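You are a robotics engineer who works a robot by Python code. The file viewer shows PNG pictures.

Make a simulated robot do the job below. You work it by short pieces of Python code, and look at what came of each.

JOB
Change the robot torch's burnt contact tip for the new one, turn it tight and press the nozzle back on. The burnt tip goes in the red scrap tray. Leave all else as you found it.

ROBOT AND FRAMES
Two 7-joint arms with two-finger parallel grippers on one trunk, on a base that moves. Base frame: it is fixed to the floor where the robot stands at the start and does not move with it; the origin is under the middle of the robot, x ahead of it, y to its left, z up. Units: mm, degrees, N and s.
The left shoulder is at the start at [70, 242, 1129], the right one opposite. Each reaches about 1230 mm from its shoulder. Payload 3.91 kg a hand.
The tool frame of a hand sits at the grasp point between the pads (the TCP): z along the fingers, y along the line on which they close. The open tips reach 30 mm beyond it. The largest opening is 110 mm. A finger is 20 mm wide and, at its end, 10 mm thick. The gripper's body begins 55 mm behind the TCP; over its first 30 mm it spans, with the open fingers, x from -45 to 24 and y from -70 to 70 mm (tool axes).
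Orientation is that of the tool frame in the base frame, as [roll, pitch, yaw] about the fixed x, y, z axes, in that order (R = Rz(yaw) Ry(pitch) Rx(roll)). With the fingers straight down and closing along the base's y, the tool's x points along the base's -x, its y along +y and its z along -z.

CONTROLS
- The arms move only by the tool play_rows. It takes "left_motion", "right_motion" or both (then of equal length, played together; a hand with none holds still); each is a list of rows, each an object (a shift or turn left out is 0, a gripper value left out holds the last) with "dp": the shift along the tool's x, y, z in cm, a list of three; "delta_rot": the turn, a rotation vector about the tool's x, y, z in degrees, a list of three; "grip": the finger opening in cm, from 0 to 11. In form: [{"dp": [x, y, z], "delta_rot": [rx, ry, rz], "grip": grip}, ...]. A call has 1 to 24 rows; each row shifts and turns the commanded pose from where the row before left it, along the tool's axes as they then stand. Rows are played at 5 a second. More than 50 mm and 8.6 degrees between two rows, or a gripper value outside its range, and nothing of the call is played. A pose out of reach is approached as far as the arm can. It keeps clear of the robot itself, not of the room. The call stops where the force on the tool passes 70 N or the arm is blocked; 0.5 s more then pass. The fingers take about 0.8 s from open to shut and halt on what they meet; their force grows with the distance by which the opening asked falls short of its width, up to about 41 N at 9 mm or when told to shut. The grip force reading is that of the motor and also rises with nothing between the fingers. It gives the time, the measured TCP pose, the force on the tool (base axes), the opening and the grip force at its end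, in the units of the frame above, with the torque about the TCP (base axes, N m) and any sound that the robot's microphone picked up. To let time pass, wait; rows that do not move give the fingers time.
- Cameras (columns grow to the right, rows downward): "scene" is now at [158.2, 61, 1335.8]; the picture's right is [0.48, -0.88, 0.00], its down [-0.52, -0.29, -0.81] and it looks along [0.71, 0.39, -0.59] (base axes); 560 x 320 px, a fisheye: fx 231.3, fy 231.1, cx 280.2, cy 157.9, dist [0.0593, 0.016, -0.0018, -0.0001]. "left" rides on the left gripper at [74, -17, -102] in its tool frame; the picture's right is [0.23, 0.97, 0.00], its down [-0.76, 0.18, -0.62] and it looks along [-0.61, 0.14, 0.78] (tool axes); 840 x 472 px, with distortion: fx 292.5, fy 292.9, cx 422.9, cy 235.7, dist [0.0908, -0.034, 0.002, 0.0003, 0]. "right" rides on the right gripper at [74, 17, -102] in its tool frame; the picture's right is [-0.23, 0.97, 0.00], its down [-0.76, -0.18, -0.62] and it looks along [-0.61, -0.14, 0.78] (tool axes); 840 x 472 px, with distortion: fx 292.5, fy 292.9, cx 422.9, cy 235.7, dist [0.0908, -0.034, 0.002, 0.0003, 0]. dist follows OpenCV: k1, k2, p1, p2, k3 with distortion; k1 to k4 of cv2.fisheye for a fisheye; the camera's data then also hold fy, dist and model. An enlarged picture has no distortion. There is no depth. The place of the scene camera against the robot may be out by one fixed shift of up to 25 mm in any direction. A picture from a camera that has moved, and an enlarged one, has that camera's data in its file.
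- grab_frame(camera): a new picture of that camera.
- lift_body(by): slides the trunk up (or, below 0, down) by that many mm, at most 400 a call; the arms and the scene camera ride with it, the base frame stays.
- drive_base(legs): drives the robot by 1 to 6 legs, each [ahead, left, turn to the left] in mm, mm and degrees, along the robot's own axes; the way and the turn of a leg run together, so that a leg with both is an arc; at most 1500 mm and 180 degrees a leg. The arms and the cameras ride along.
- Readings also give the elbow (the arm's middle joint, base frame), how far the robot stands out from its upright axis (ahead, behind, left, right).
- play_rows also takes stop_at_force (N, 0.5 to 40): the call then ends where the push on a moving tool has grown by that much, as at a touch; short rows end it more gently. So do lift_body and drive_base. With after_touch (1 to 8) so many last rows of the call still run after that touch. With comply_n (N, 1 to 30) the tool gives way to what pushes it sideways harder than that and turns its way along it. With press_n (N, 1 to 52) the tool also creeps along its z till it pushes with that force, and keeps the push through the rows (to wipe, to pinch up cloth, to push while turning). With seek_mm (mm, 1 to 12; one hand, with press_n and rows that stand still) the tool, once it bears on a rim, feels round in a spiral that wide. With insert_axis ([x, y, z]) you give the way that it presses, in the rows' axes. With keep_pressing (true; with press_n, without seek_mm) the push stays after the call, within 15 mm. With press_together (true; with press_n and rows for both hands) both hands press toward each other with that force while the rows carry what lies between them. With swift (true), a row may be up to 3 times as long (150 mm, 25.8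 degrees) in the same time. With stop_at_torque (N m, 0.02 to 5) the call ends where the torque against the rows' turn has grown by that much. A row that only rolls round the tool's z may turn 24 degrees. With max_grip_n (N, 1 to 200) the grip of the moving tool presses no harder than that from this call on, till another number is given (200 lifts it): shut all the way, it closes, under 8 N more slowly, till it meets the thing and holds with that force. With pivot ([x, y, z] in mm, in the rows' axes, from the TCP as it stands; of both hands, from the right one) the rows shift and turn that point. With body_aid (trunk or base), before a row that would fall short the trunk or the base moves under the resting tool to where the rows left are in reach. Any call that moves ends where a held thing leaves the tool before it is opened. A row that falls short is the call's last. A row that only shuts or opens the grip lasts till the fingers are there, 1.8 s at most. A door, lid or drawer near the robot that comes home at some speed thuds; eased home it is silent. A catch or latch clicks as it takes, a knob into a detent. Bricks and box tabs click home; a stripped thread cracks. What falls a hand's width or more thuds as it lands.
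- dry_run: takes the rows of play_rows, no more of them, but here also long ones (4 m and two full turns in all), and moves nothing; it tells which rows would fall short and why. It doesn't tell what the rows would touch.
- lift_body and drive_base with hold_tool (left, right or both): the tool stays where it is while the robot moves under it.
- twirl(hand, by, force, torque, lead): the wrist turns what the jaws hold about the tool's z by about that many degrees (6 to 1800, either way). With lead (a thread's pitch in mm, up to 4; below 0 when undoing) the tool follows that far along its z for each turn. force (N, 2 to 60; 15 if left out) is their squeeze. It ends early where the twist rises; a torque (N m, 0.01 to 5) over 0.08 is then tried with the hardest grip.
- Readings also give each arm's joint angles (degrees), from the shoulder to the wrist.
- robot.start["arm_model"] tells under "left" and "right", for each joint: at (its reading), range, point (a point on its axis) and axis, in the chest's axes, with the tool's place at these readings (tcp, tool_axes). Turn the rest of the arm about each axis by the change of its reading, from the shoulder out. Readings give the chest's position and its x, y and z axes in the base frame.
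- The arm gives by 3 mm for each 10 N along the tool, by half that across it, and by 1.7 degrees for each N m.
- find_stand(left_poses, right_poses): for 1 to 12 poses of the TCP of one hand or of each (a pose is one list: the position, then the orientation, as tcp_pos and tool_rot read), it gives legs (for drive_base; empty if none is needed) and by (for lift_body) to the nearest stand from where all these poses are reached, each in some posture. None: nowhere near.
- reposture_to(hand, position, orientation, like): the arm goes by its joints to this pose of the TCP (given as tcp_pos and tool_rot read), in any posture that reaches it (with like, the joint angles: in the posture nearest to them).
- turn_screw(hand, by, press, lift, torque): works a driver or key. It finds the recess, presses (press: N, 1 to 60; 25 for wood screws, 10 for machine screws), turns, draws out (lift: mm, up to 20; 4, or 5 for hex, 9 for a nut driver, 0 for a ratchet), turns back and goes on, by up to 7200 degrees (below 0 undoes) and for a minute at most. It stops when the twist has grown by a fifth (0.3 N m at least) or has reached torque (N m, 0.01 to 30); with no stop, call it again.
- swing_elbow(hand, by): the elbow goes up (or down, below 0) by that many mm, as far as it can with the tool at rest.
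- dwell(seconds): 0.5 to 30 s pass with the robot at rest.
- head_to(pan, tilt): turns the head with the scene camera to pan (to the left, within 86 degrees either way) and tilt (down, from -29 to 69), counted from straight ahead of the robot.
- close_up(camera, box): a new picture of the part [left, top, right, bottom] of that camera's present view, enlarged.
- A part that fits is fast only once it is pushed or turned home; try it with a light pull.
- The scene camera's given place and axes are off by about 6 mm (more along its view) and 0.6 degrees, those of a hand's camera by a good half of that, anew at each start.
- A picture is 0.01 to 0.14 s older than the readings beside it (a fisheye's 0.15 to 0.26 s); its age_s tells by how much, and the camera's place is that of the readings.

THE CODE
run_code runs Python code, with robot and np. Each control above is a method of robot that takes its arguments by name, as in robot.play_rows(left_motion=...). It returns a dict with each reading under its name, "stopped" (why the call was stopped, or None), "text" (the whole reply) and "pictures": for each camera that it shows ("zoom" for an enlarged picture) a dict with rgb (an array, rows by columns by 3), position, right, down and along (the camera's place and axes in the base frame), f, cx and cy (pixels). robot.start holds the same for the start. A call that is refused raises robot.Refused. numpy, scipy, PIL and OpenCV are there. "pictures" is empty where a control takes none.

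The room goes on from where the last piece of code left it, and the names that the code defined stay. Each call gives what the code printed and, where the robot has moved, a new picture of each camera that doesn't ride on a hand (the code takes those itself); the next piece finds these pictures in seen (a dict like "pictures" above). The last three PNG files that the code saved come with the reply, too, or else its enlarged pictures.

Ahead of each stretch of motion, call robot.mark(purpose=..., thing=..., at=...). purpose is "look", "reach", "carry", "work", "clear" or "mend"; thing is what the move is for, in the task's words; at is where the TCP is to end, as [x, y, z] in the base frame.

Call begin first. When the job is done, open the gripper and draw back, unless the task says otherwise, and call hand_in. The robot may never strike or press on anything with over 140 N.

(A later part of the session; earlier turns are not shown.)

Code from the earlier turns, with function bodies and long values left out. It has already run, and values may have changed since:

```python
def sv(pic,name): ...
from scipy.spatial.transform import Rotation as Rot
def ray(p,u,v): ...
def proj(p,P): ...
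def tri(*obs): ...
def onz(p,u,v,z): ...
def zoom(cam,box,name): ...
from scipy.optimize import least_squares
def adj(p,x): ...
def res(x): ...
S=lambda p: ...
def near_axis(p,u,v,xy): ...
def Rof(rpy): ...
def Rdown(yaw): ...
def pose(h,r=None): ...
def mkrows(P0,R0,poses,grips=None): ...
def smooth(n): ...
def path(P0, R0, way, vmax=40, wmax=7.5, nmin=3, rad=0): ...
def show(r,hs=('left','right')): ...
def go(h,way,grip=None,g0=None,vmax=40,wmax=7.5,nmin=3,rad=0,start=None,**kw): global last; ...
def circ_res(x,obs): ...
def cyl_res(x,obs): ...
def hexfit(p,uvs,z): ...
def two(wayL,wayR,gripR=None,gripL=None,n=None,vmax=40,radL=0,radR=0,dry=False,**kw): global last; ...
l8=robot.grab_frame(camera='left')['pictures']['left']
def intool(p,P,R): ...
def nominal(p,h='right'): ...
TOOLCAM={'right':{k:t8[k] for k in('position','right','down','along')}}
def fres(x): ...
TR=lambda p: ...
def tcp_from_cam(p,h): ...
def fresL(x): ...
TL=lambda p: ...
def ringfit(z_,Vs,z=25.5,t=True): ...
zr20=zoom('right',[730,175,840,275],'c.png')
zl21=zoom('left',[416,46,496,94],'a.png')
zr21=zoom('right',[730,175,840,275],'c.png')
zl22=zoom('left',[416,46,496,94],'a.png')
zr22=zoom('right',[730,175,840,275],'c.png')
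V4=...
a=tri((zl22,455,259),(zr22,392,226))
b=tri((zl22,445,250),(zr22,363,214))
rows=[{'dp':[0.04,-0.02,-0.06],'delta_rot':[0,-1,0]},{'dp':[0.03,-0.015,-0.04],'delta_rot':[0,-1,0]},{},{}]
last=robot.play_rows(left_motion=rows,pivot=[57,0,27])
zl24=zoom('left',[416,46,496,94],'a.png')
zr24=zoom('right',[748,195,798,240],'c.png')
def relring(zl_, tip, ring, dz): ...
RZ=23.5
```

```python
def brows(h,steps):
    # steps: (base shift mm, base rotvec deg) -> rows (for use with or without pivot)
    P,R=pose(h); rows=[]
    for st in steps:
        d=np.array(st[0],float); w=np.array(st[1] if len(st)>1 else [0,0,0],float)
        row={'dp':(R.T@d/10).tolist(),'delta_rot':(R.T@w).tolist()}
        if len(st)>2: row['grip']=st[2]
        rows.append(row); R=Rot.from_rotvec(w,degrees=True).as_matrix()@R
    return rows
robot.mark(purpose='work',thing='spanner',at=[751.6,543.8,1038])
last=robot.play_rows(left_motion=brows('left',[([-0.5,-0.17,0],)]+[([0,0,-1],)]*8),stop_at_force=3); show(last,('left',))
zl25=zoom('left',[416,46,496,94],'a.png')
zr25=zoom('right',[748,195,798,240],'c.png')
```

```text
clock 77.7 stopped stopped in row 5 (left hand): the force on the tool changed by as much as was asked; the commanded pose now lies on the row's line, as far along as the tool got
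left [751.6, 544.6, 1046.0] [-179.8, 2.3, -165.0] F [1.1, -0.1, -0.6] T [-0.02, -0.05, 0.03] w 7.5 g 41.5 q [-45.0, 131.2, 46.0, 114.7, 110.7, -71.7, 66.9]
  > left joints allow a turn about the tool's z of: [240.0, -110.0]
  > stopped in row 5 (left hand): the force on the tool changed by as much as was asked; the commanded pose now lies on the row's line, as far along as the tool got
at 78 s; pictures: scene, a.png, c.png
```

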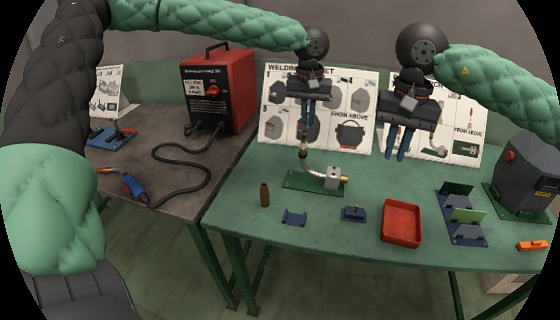

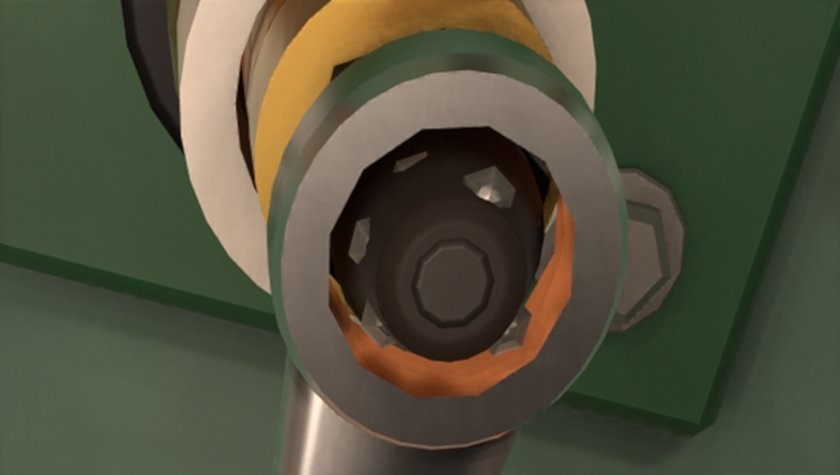

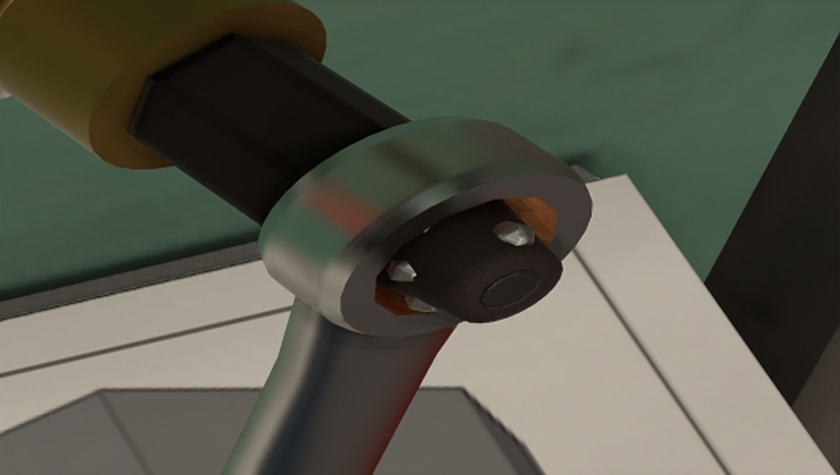

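```python
V5=[(489,126),(421,129),(363,169),(330,235),(330,305),(361,365),(416,398),(478,397),(534,361),(571,296),(574,223),(546,160)]
for z in (21,21.5,22): c=ringfit(zl25,V5,z)
RZ=21.7
off=relring(zl25,(454,284),(452,262),3.5)
P,R=pose('left')
lev=R@np.array([0,-1.6,0])
st=[([0,0,0.2],np.array([0,0,6.])+lev/5) for i in range(5)]
robot.mark(purpose='work',thing='spanner',at=[738,571,1047])
last=robot.play_rows(left_motion=brows('left',st)+[{},{}],pivot=[56.7,-0.1,24.5]); show(last,('left',)); print(last.get('left_mean force'))
zl26=zoom('left',[416,46,496,94],'a.png')
zr26=zoom('right',[748,195,798,240],'c.png')
```

```text
ring [57.02 -0.23 21.  ] R 4.544 phase -0.5
ring [56.94 -0.16 21.5 ] R 4.562 phase -0.5
ring [56.87 -0.08 22.  ] R 4.58 phase -0.5
tip axis - ring (tool) [ 0.01 -0.21  0.  ]
clock 79.1 stopped None
left [736.2, 569.5, 1050.4] [-179.7, 3.8, -134.9] F [-2.5, -0.6, 0.5] T [-0.02, 0.09, -0.04] w 7.5 g 40.8 q [-40.3, 130.4, 40.9, 116.6, 110.1, -71.2, 96.0]
  > left joints allow a turn about the tool's z of: [270.0, -80.0]
[-1.64, -0.75, -0.31]
at 79 s; pictures: scene, a.png, c.png
```

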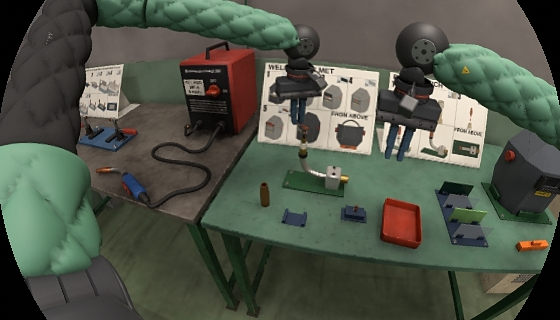

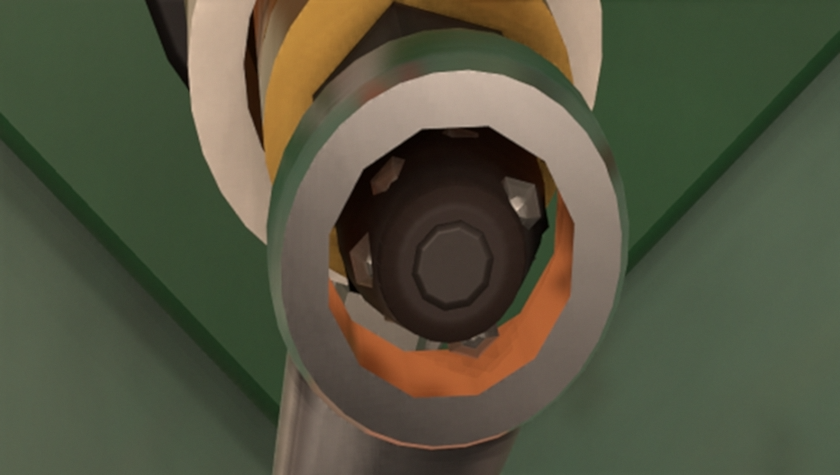

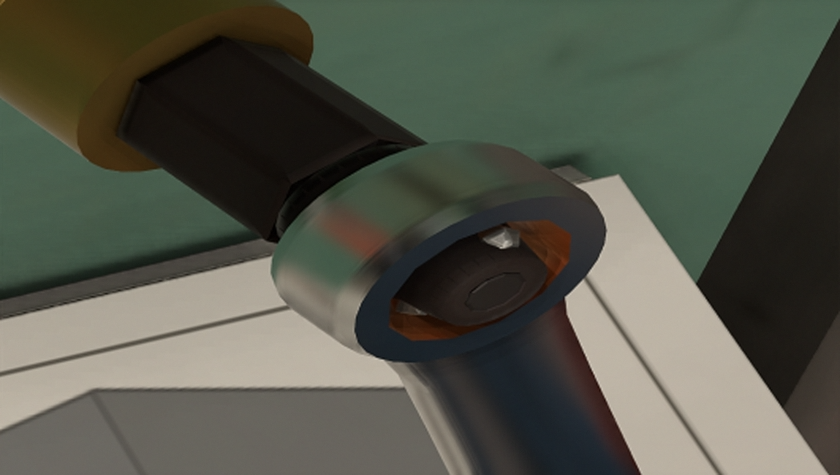

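```python
off=relring(zl26,(453,265),(452,262),0.8)
robot.mark(purpose='work',thing='spanner',at=[736,569.3,1040])
last=robot.play_rows(left_motion=brows('left',[([-0.3,-0.15,-1],)]+[([0,0,-1],)]*9),stop_at_force=2.5); show(last,('left',))
zl27=zoom('left',[416,46,496,94],'a.png')
zr27=zoom('right',[748,195,798,240],'c.png')
```

```text
tip axis - ring (tool) [ 0.09 -0.05 -0.01]
clock 80.4 stopped stopped in row 4 (left hand): the force on the tool changed by as much as was asked; the commanded pose now lies on the row's line, as far along as the tool got
left [736.8, 569.3, 1046.4] [-179.7, 3.9, -134.9] F [1.0, 1.3, -0.9] T [0.05, -0.03, -0.01] w 7.5 g 40.8 q [-40.4, 130.5, 40.8, 116.9, 109.7, -70.9, 96.3]
  > left joints allow a turn about the tool's z of: [270.0, -80.0]
  > stopped in row 4 (left hand): the force on the tool changed by as much as was asked; the commanded pose now lies on the row's line, as far along as the tool got
at 80 s; pictures: scene, a.png, c.png
```

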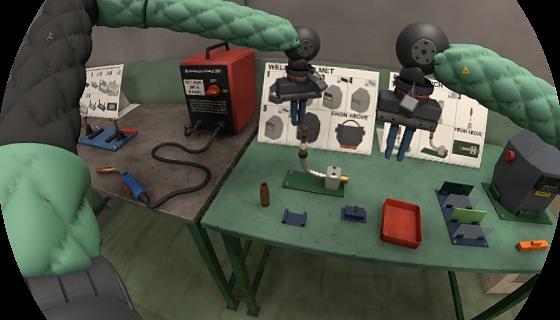

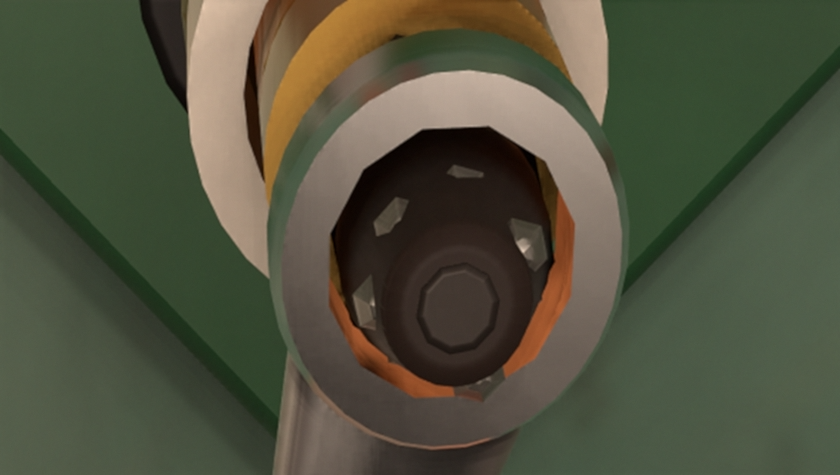

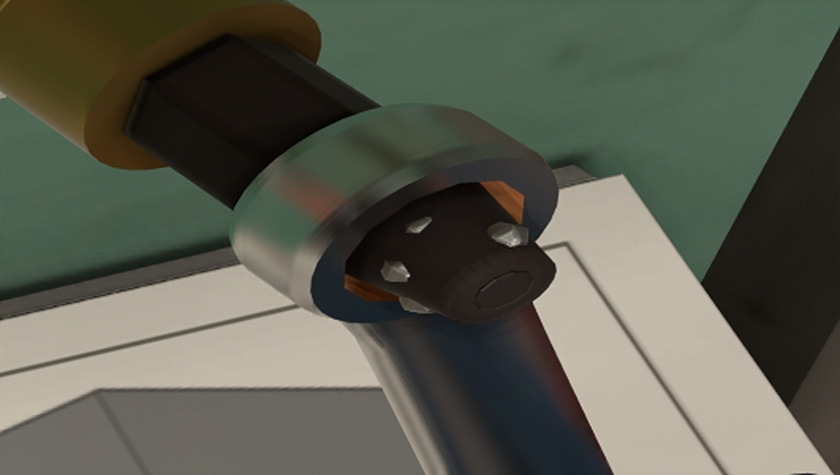

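```python
last=robot.play_rows(left_motion=brows('left',[([0.05,0.07,-1],)]+[([0,0,-1],)]*6),stop_at_force=4); show(last,('left',))
zl28=zoom('left',[416,46,496,94],'a.png')
zr28=zoom('right',[742,190,792,235],'c.png')
```

```text
clock 81.6 stopped stopped in row 3 (left hand): the force on the tool changed by as much as was asked; the commanded pose now lies on the row's line, as far along as the tool got
left [737.6, 569.2, 1045.3] [-179.5, 3.8, -134.8] F [2.5, -0.1, 0.2] T [0.01, -0.06, 0.07] w 7.5 g 41.6 q [-40.4, 130.5, 40.7, 117.0, 109.6, -70.7, 96.5]
  > left joints allow a turn about the tool's z of: [270.0, -80.0]
  > stopped in row 3 (left hand): the force on the tool changed by as much as was asked; the commanded pose now lies on the row's line, as far along as the tool got
at 82 s; pictures: scene, a.png, c.png
```

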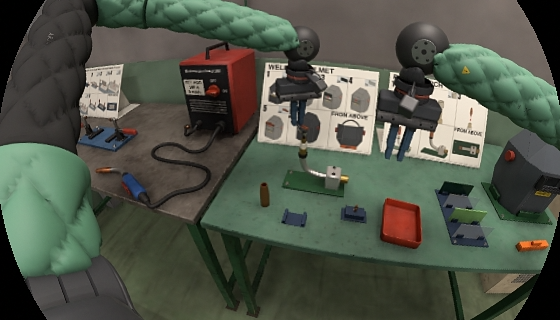

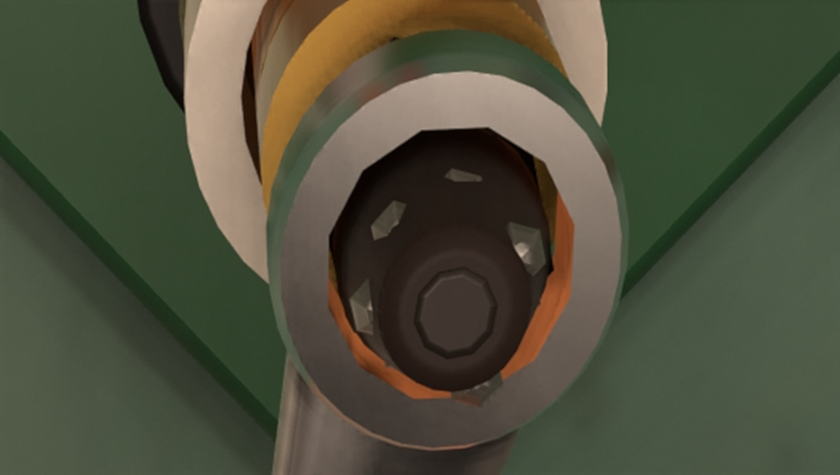

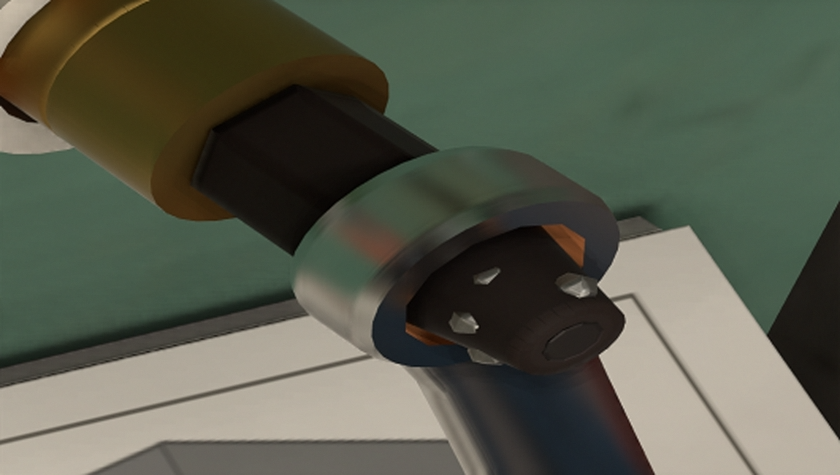

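```python
def depth(zr_,ring,tip):
    a=near_axis(zr_,*tip,np.array([699.7,531.5]))[0]; b=near_axis(zr_,*ring,a[:2]); print('ring top below tip top',(a[2]-b[0][2]).round(1),'off',b[1])
depth(zr24,(441,256),(503,292)); depth(zr27,(435,241),(504,291)); depth(zr28,(495,284),(572,341))
last=robot.play_rows(left_motion=brows('left',[([0.35,0,0],),([0,0,0],)]+[([0,0,-0.8],)]*6),stop_at_force=5); show(last,('left',))
zl29=zoom('left',[416,46,496,94],'a.png')
zr29=zoom('right',[742,190,792,235],'c.png')
```

```text
ring top below tip top 4.1 off 0.2
ring top below tip top 5.1 off 0.2
ring top below tip top 5.7 off 0.3
clock 83.3 stopped None
left [736.9, 568.7, 1043.8] [-179.7, 3.6, -134.9] F [0.2, 0.4, 3.7] T [-0.15, 0.15, -0.02] w 7.5 g 41.0 q [-40.7, 130.5, 40.7, 116.8, 109.8, -70.6, 96.1]
  > left joints allow a turn about the tool's z of: [270.0, -80.0]
at 83 s; pictures: scene, a.png, c.png
```

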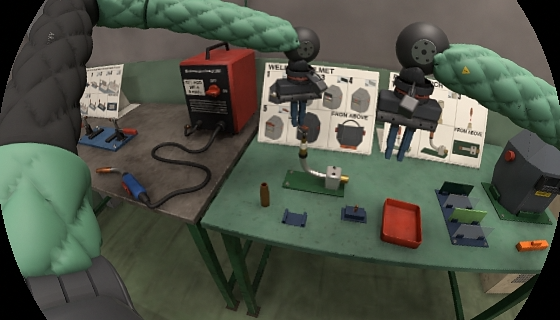

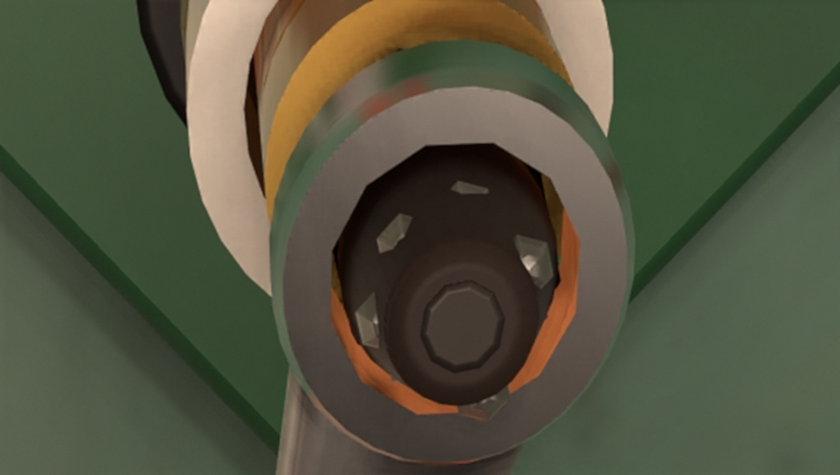

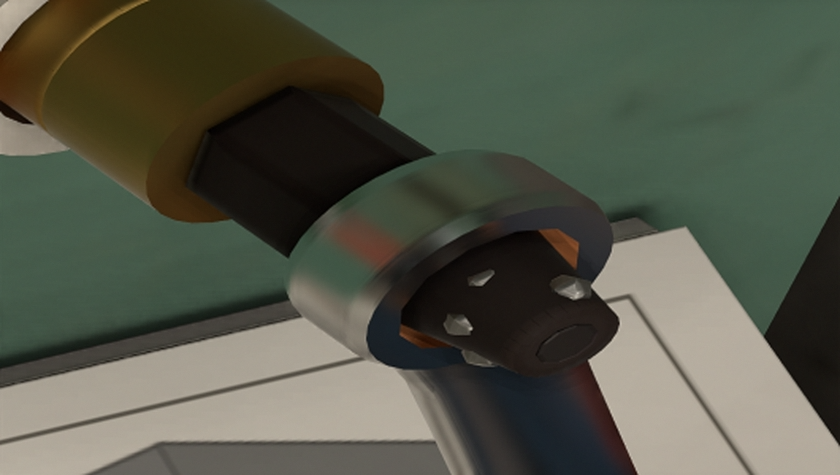

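```python
depth(zr29,(490,287),(566,343))
P,R=pose('left')
lev=R@np.array([0,-2.2,0])
st=[([0,0,0],lev/2),([0,0,0],lev/2)]+[([0,0,0],[0,0,2.]) for i in range(6)]
robot.mark(purpose='work',thing='burnt contact tip',at=[727,576,1046])
last=robot.play_rows(left_motion=brows('left',st),pivot=[56.5,0,22],stop_at_force=25); show(last,('left',))
zl30=zoom('left',[416,46,496,94],'a.png')
zr30=zoom('right',[742,190,792,235],'c.png')
```

```text
ring top below tip top 5.6 off 0.2
clock 85.3 stopped None
left [727.3, 574.7, 1044.0] [-179.6, 6.3, -123.4] F [3.5, -0.1, -2.3] T [0.13, -0.12, -0.22] w 7.5 g 40.5 q [-38.1, 131.4, 37.9, 118.6, 108.0, -70.3, 109.1]
  > left joints allow a turn about the tool's z of: [280.0, -70.0]
at 85 s; pictures: scene, a.png, c.png
```

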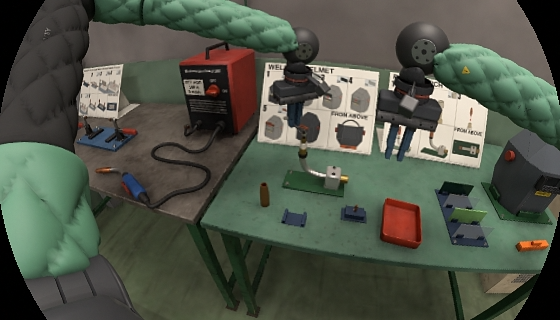

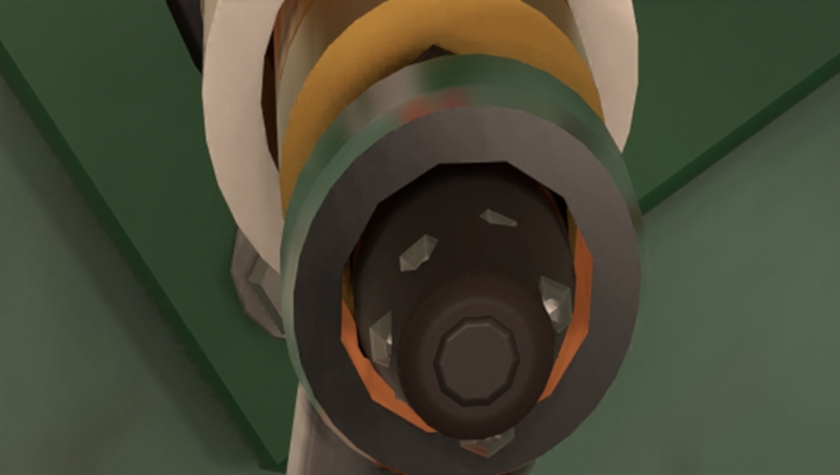

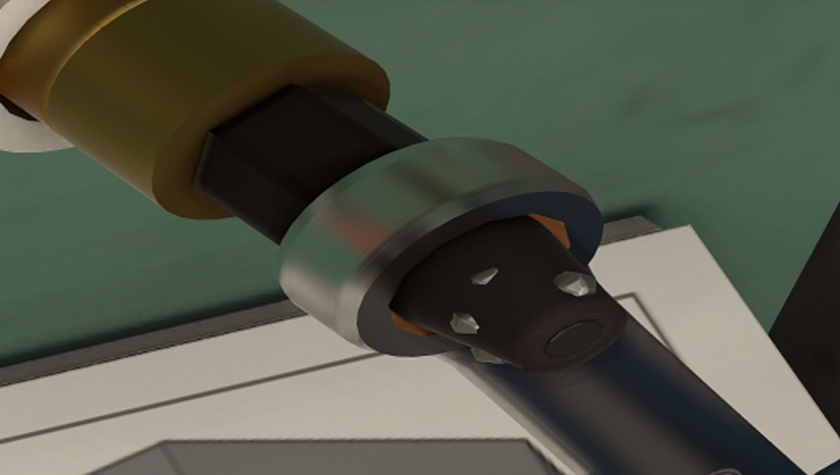

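```python
def tring(r=None,piv=(56,0,19)):
    r=r or last
    P,R=pose('left',r); F=np.array(r.get('left_mean force',r['left_contact_force'])); T=np.array(r['left_torque'])
    Tr=T+np.cross(-(R@np.array(piv))/1000,F); print('torque at ring',Tr.round(2),'F',F); return Tr
tring(); depth(zr30,(480,273),(573,338))
st=[([0,0,0],[0,0,2.]) for i in range(5)]
last=robot.play_rows(left_motion=brows('left',st),pivot=[56,0.4,19],stop_at_force=25); show(last,('left',)); tring()
zl31=zoom('left',[416,50,496,98],'a.png')
zr31=zoom('right',[742,190,792,235],'c.png')
```

```text
torque at ring [ 0.03  0.04 -0.38] F [ 3.5 -0.1 -2.3]
ring top below tip top 6.7 off 0.2
clock 86.8 stopped None
left [720.3, 579.4, 1044.2] [-179.8, 6.1, -113.5] F [-0.3, 0.2, 0.2] T [0.04, -0.01, -0.27] w 7.6 g 40.7 q [-36.8, 131.7, 36.2, 119.1, 109.2, -70.4, 118.4]
  > left joints allow a turn about the tool's z of: [290.0, -60.0]
torque at ring [ 0.04 -0.02 -0.25] F [-0.3  0.2  0.2]
at 87 s; pictures: scene, a.png, c.png
```

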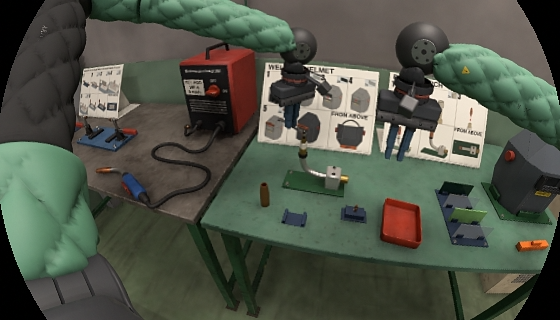

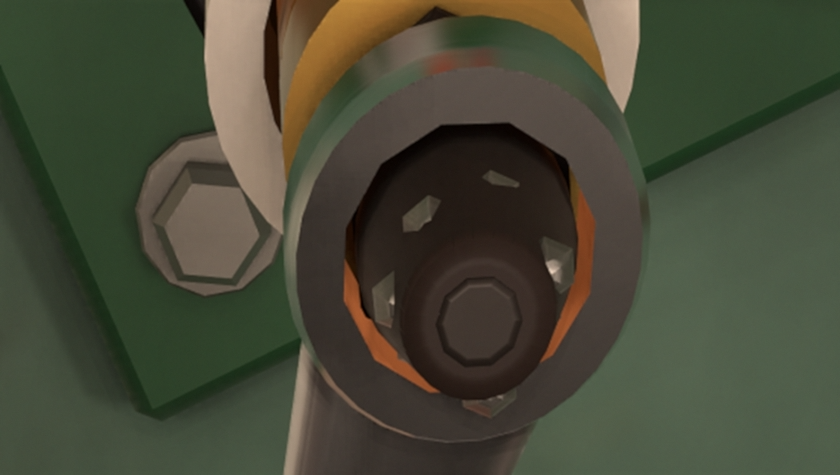

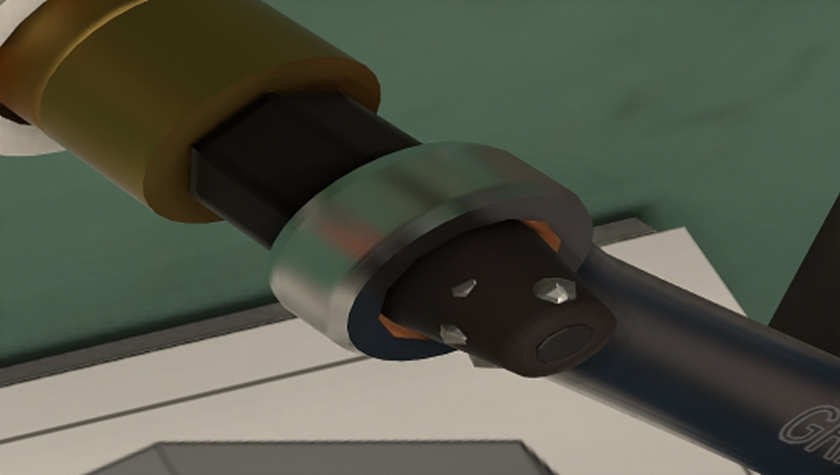

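```python
robot.mark(purpose='work',thing='burnt contact tip',at=[692,584,1044])
st=[([0,0,0],[0,0,5.]) for i in range(6)]
last=robot.play_rows(left_motion=brows('left',st),pivot=[56,0.4,19],stop_at_force=25); show(last,('left',)); tring()
zl32=zoom('left',[416,50,496,98],'a.png')
zr32=zoom('right',[742,190,792,235],'c.png')
```

```text
clock 88.3 stopped None
left [691.3, 583.9, 1042.7] [180.0, 6.1, -83.1] F [-2.6, -0.4, -0.1] T [0.05, 0.11, -0.19] w 7.5 g 41.1 q [-33.7, 132.3, 32.7, 121.2, 112.6, -71.0, 147.8]
  > left joints allow a turn about the tool's z of: [320.0, -30.0]
torque at ring [ 0.05  0.04 -0.05] F [-2.6 -0.4 -0.1]
at 88 s; pictures: scene, a.png, c.png
```

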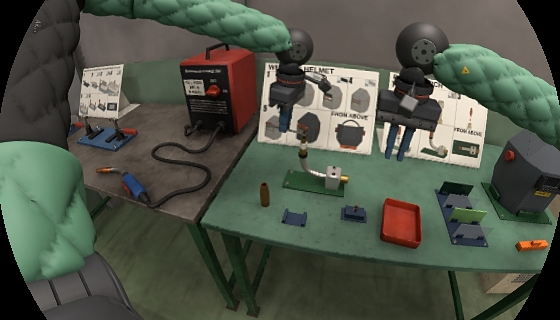

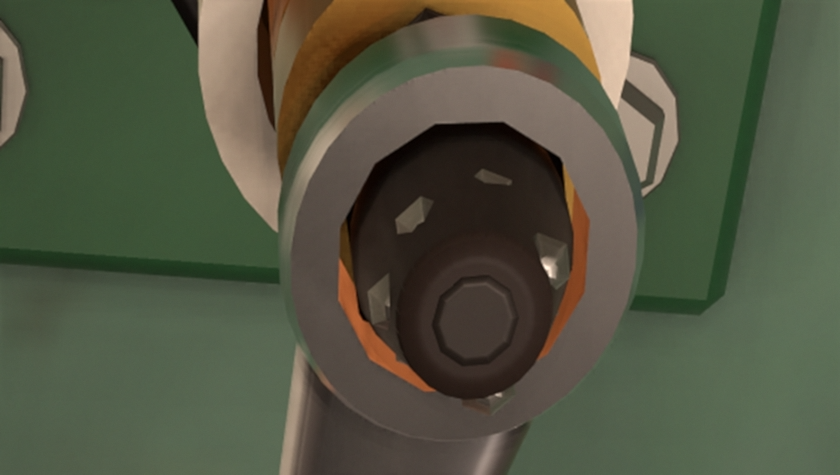

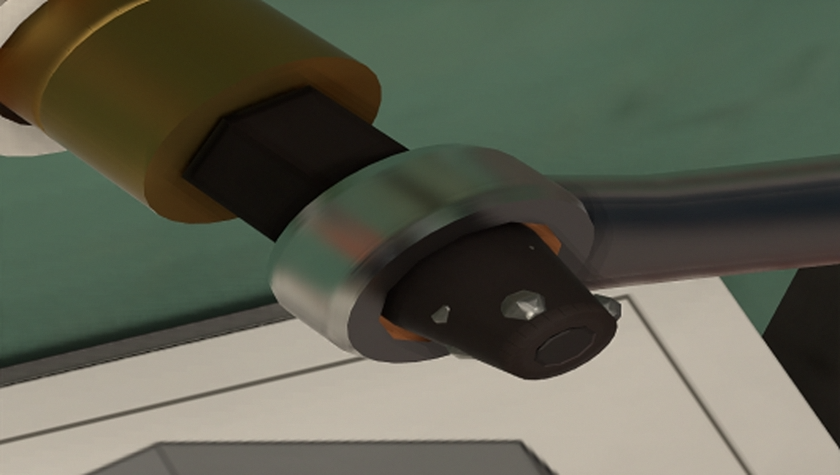

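```python
robot.mark(purpose='clear',thing='spanner',at=[693,584,1068])
st=[([-0.3,0,0.3],[0,0,-2.]),([0,0,0.7],[0,0,-2.]),([0,0,1.5],),([0,0,2],),([0,0,3],),([0,0,4],),([0,0,6],),([0,0,6],)]
last=robot.play_rows(left_motion=brows('left',st),pivot=[56,0.4,19],stop_at_force=10); show(last,('left',)); tring()
zl33=zoom('left',[416,46,496,94],'a.png')
zr33=zoom('right',[742,185,832,255],'c.png')
```

```text
clock 90.4 stopped None
left [695.4, 583.3, 1067.0] [-179.6, 5.7, -86.7] F [1.5, -0.1, 0.9] T [0.01, -0.03, 0.04] w 7.5 g 41.2 q [-32.2, 132.0, 33.8, 120.4, 113.8, -72.5, 143.3]
  > left joints allow a turn about the tool's z of: [320.0, -40.0]
torque at ring [ 0.06  0.01 -0.04] F [ 1.5 -0.1  0.9]
at 90 s; pictures: scene, a.png, c.png
```

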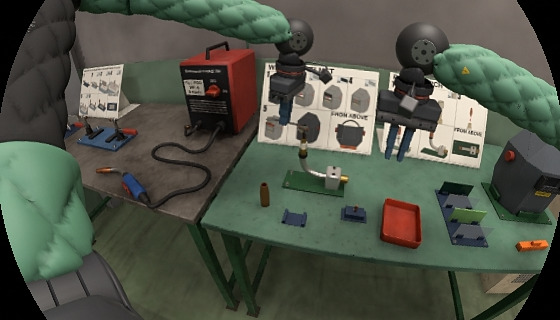

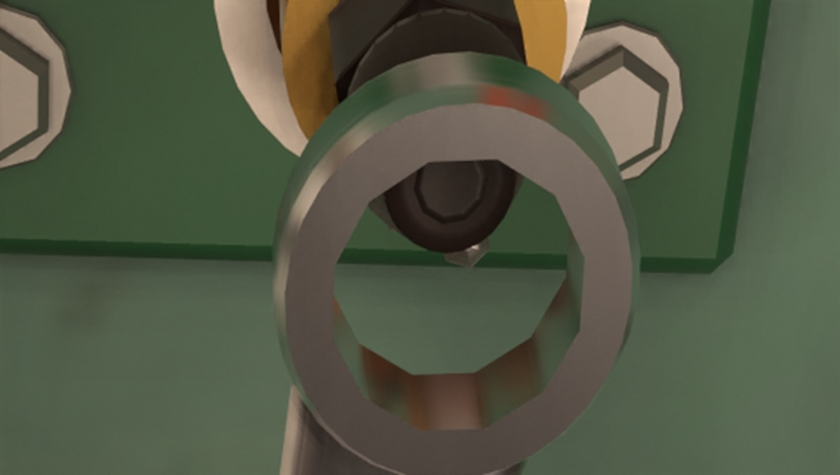

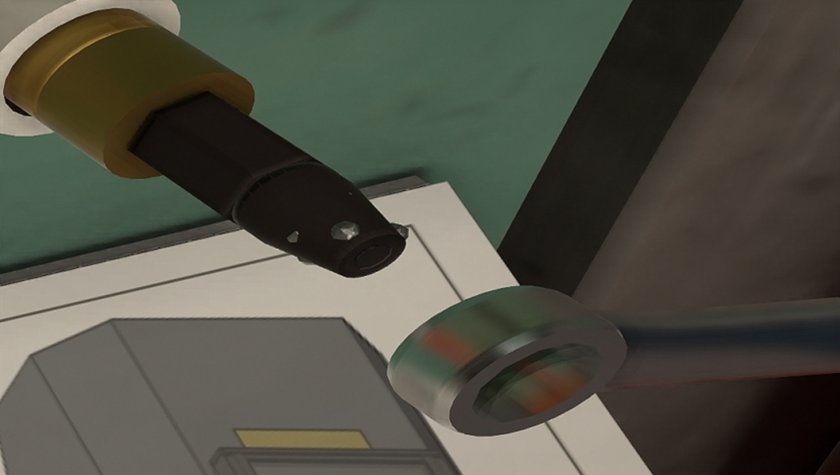

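```python
x=hexfit(zr33,[(131,148),(156,114),(210,92)],1002.5)
spanUp=pose('left')
def camat(h,P,R,like):
    q=dict(like); T=TOOLCAM[h]; q['position']=P+R@T['position']
    for k in('right','down','along'): q[k]=R@T[k]
    return q
WL=(np.array([590,742,1082.]),Rdown(5))
print([proj(camat('left',*WL,l8),[698.5,531,z]).round() for z in(1000,1025,1045)])
```

```text
centre [699.64 531.73] AF 7.71 corner dir mod60 59.5 res 0.17
[array([ 85., 198.]), array([ 51., 219.]), array([ 20., 239.])]
at 90 s; pictures: none, as the robot has not moved
```

```python
P,R=pose('left')
wl=[WL]
wr=[([697.7,530.2,1066],Rdown(-122))]
two(wl,wr,gripR=1.7,dry=True)
robot.mark(purpose='reach',thing='burnt contact tip',at=[697.7,530.2,1034.3])
two(wl,wr,gripR=1.7)
zr34=zoom('right',[365,135,485,215],'a.png')
zs34=zoom('scene',[288,115,328,155],'b.png')
zl34=zoom('left',[10,175,110,250],'c.png')
```

```text
every row is in reach
clock 96.4 stopped None
left [588.8, 744.5, 1082.9] [179.9, -0.1, -175.0] F [-0.9, -0.1, 0.0] T [-0.02, -0.02, 0.0] w 7.5 g 41.1 q [-17.6, 99.3, 31.9, 126.3, 105.0, -95.9, 45.9]
right [697.1, 530.7, 1067.4] [180.0, -0.1, 58.1] F [-0.6, 0.9, 0.4] T [-0.03, 0.01, 0.0] w 16.3 g 0.1 q [102.1, 3.4, -88.4, 92.9, -78.4, 91.3, 31.9]
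  > left joints allow a turn about the tool's z of: [210.0, -130.0]
  > right joints allow a turn about the tool's z of: [170.0, -200.0]
at 96 s; pictures: scene, a.png, b.png, c.png
```

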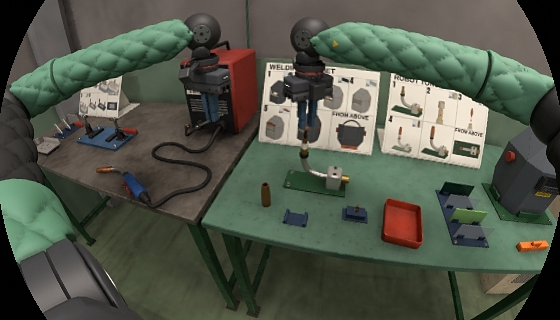

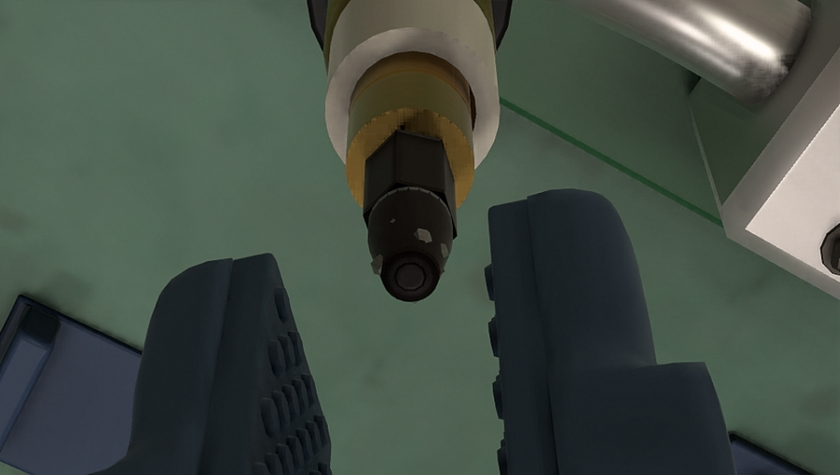

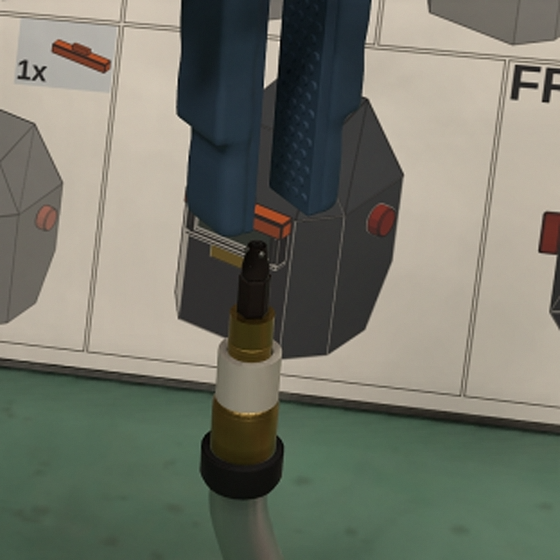

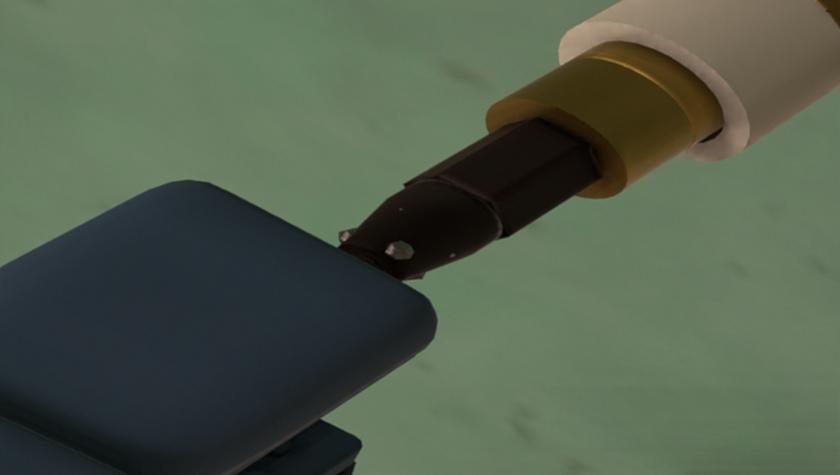

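```python
def holder(z_,uvs,z0,r=6.45):
    q=TR(z_); obs=[(q,u,v) for u,v in uvs]
    s=least_squares(lambda x:circ_res([x[0],x[1],x[2],r],obs),[0,0,z0]); 
    s2=least_squares(lambda x:circ_res([x[0],x[1],z0,x[2]],obs),[0,0,r])
    print('by size',s.x.round(2),s.fun.round(2),'at z0',s2.x.round(2)); return s.x,s2.x
a,b=holder(zr34,[(346,170),(475,170),(410,108),(365,126),(456,126)],63.8)
hexfit(TR(zr34),[(366,160),(397,130),(441,141)],63.8)
print(onz(TR(zr34),410,276,63.8-22.2))
```

```text
by size [-1.07  0.33 63.87] [ 0.    0.01  0.02 -0.01 -0.02] at z0 [-1.04  0.33  6.45]
centre [-1.11  0.17] AF 7.72 corner dir mod60 57.9 res 0.03
[-0.97950002  0.21686467 41.6       ]
at 96 s; pictures: none, as the robot has not moved
```

```python
rows=[{'dp':[-0.06,0.02,1.0],'delta_rot':[0,0,-1]},{'dp':[-0.04,0.01,1.1],'delta_rot':[0,0,-1],'grip':1.5},{'dp':[0,0,0.8]},{'dp':[0,0,0.38]},{}]
last=robot.play_rows(right_motion=rows); show(last,('right',))
robot.mark(purpose='work',thing='burnt contact tip',at=[697.7,530.2,1035])
last=robot.play_rows(right_motion=[{'grip':0},{}]); show(last,('right',))
zr35=zoom('right',[370,150,480,220],'a.png')
```

```text
clock 97.5 stopped None
right [696.4, 531.2, 1034.6] [180.0, 0.0, 60.1] F [-0.3, 0.9, -0.7] T [0.02, 0.02, 0.0] w 14.6 g 0.0 q [100.2, 3.5, -89.9, 93.9, -80.3, 89.8, 30.3]
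  > right joints allow a turn about the tool's z of: [170.0, -200.0]
clock 98.3 stopped None
right [697.1, 529.4, 1033.0] [-179.9, 0.1, 60.1] F [2.9, 0.0, 1.3] T [-0.05, -0.01, -0.03] w 12.5 g 41.5 q [100.2, 3.5, -89.9, 93.8, -80.2, 89.9, 30.2]
  > right joints allow a turn about the tool's z of: [170.0, -200.0]
at 98 s; pictures: scene, a.png
```

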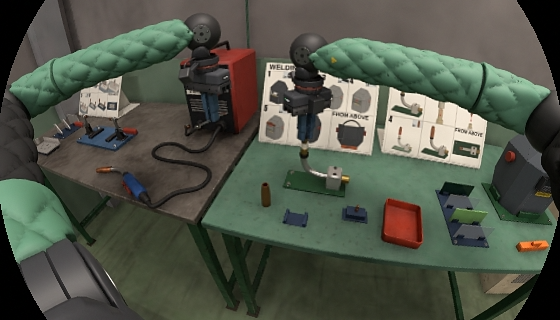

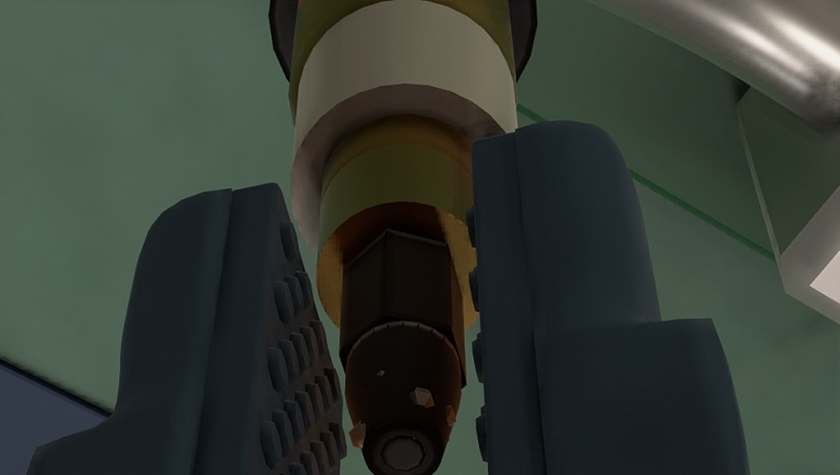

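```python
robot.mark(purpose='mend',thing='burnt contact tip',at=[697.3,530.2,1035.3])
last=robot.play_rows(right_motion=[{'grip':1.6},{'dp':[0,0,-0.18]},{},{'grip':0},{}]); show(last,('right',))
zr36=zoom('right',[370,150,480,220],'a.png')
zl36=zoom('left',[10,175,110,250],'c.png')
```

```text
clock 99.7 stopped None
right [697.5, 529.9, 1034.4] [-179.9, 0.2, 60.2] F [0.5, -1.3, 0.3] T [-0.02, -0.04, -0.02] w 7.6 g 40.9 q [100.3, 3.4, -89.8, 93.6, -80.0, 90.1, 30.1]
  > right joints allow a turn about the tool's z of: [170.0, -200.0]
at 100 s; pictures: scene, a.png, c.png
```

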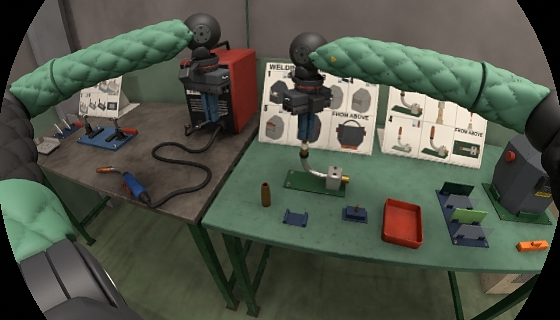

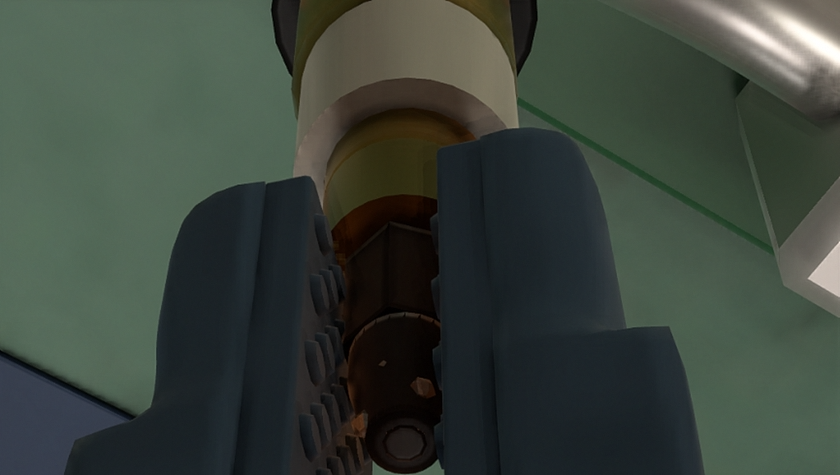

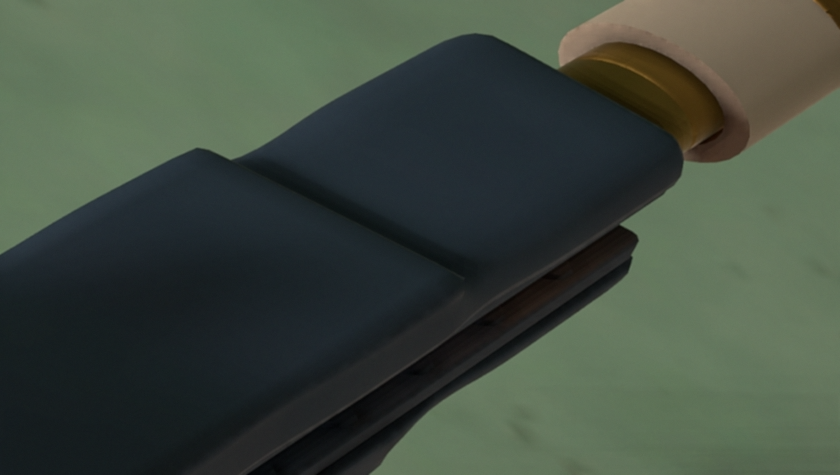

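```python
robot.mark(purpose='work',thing='burnt contact tip',at=[697.5,530,1035])
def roll(total,lead=1.0,dz=0):
    n=int(np.ceil(abs(total)/23.9)); w=np.ones(n)
    if n*23.9-abs(total)<12: n+=1; w=np.ones(n)
    w[0]=w[-1]=0.5
    a=total*w/w.sum()
    if np.abs(a).max()>23.9: a=np.ones(n)*total/n
    return [{'dp':[0,0,(x/360*lead+dz*x/total)/10],'delta_rot':[0,0,float(x)]} for x in a]
last=robot.play_rows(right_motion=roll(-180)+[{},{}]); show(last,('right',)); print(last['right_mean force'])
zr37=zoom('right',[370,150,480,220],'a.png')
zl37=zoom('left',[10,175,110,250],'c.png')
```

```text
clock 102.2 stopped None
right [696.9, 528.4, 1035.2] [179.9, -0.3, -119.8] F [-1.7, -1.2, -1.5] T [-0.01, 0.11, 0.01] w 7.6 g 41.2 q [94.3, 3.1, -83.4, 93.7, -85.5, 96.4, -149.1]
  > right joints allow a turn about the tool's z of: [350.0, -20.0]
[-2.22, -2.54, -2.01]
at 102 s; pictures: scene, a.png, c.png
```

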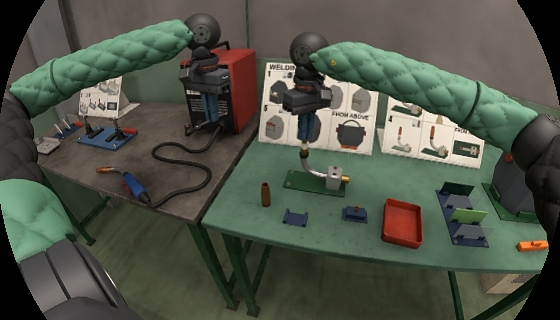

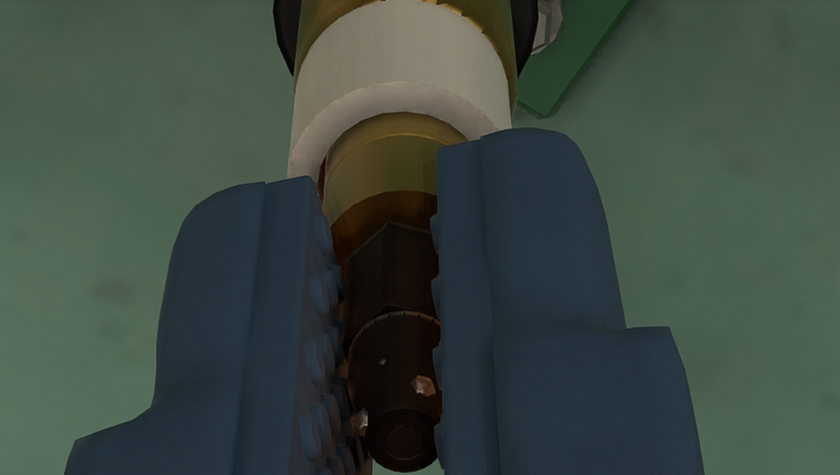

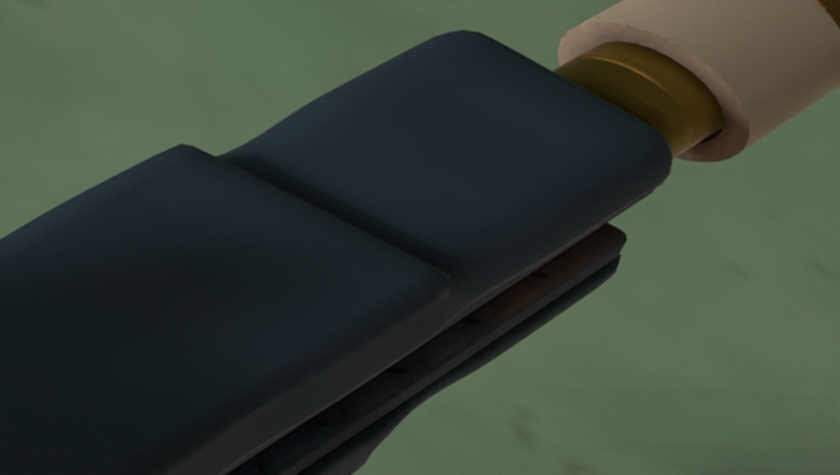

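```python
def regrip(total,shift=(0,0,0),op=1.5):
    global last
    P,R=pose('right')
    rows=[{'grip':op}]
    rr=roll(total,lead=0); d=R.T@np.array(shift,float)/10
    rows+=[{'dp':d.tolist(),'delta_rot':rr[0]['delta_rot']}] if abs(rr[0]['delta_rot'][2])<8.5 else [rr[0]]
    rows+=rr[1:]
    if abs(rr[0]['delta_rot'][2])>=8.5: rows[0]['dp']=d.tolist(); rows.insert(1,{}); 
    rows+=[{},{'grip':0},{}]
    last=robot.play_rows(right_motion=rows); show(last,('right',))
turned=42+180
P,R=pose('right')
rows=[{'grip':1.5}]+roll(300,lead=0)+[{},{'grip':0},{}]
rows[1]['dp']=(R.T@np.array([-0.15,-0.2,-0.4])/10).tolist()
print(robot.dry_run(right_motion=rows)['text'])
last=robot.play_rows(right_motion=rows); show(last,('right',))
zr38=zoom('right',[370,150,480,220],'a.png')
```

```text
every row is in reach
clock 106.8 stopped None
right [696.1, 529.8, 1035.9] [179.7, -0.2, -60.1] F [-1.1, -2.1, -0.2] T [-0.05, 0.0, -0.04] w 7.6 g 40.8 q [107.0, 3.0, -96.8, 93.5, -73.6, 83.3, 148.7]
  > right joints allow a turn about the tool's z of: [50.0, -320.0]
at 107 s; pictures: scene, a.png
```

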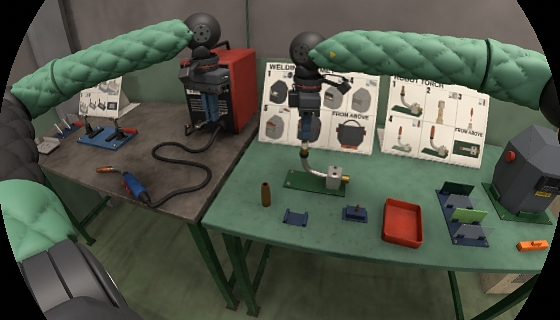

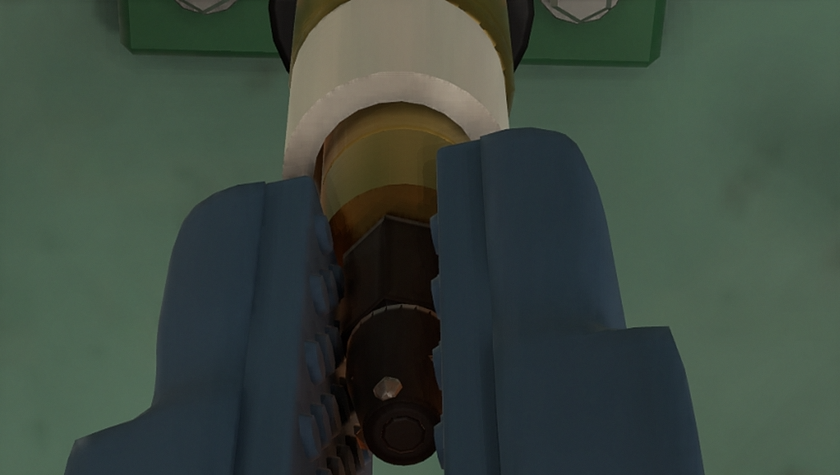

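```python
last=robot.play_rows(right_motion=roll(-300,dz=-0.7)+[{},{},{}]); show(last,('right',)); print(last['right_mean force']); turned+=300
zr39=zoom('right',[370,150,480,220],'a.png')
zs39=zoom('scene',[288,115,328,155],'b.png')
```

```text
clock 110.3 stopped None
right [697.2, 529.7, 1036.0] [-179.9, -0.3, -120.3] F [0.1, -6.6, -3.6] T [-0.15, 0.03, -0.04] w 7.4 g 40.9 q [94.5, 3.0, -83.2, 93.5, -85.5, 96.7, -148.7]
  > right joints allow a turn about the tool's z of: [350.0, -20.0]
[-0.71, -6.33, -3.54]
at 110 s; pictures: scene, a.png, b.png
```

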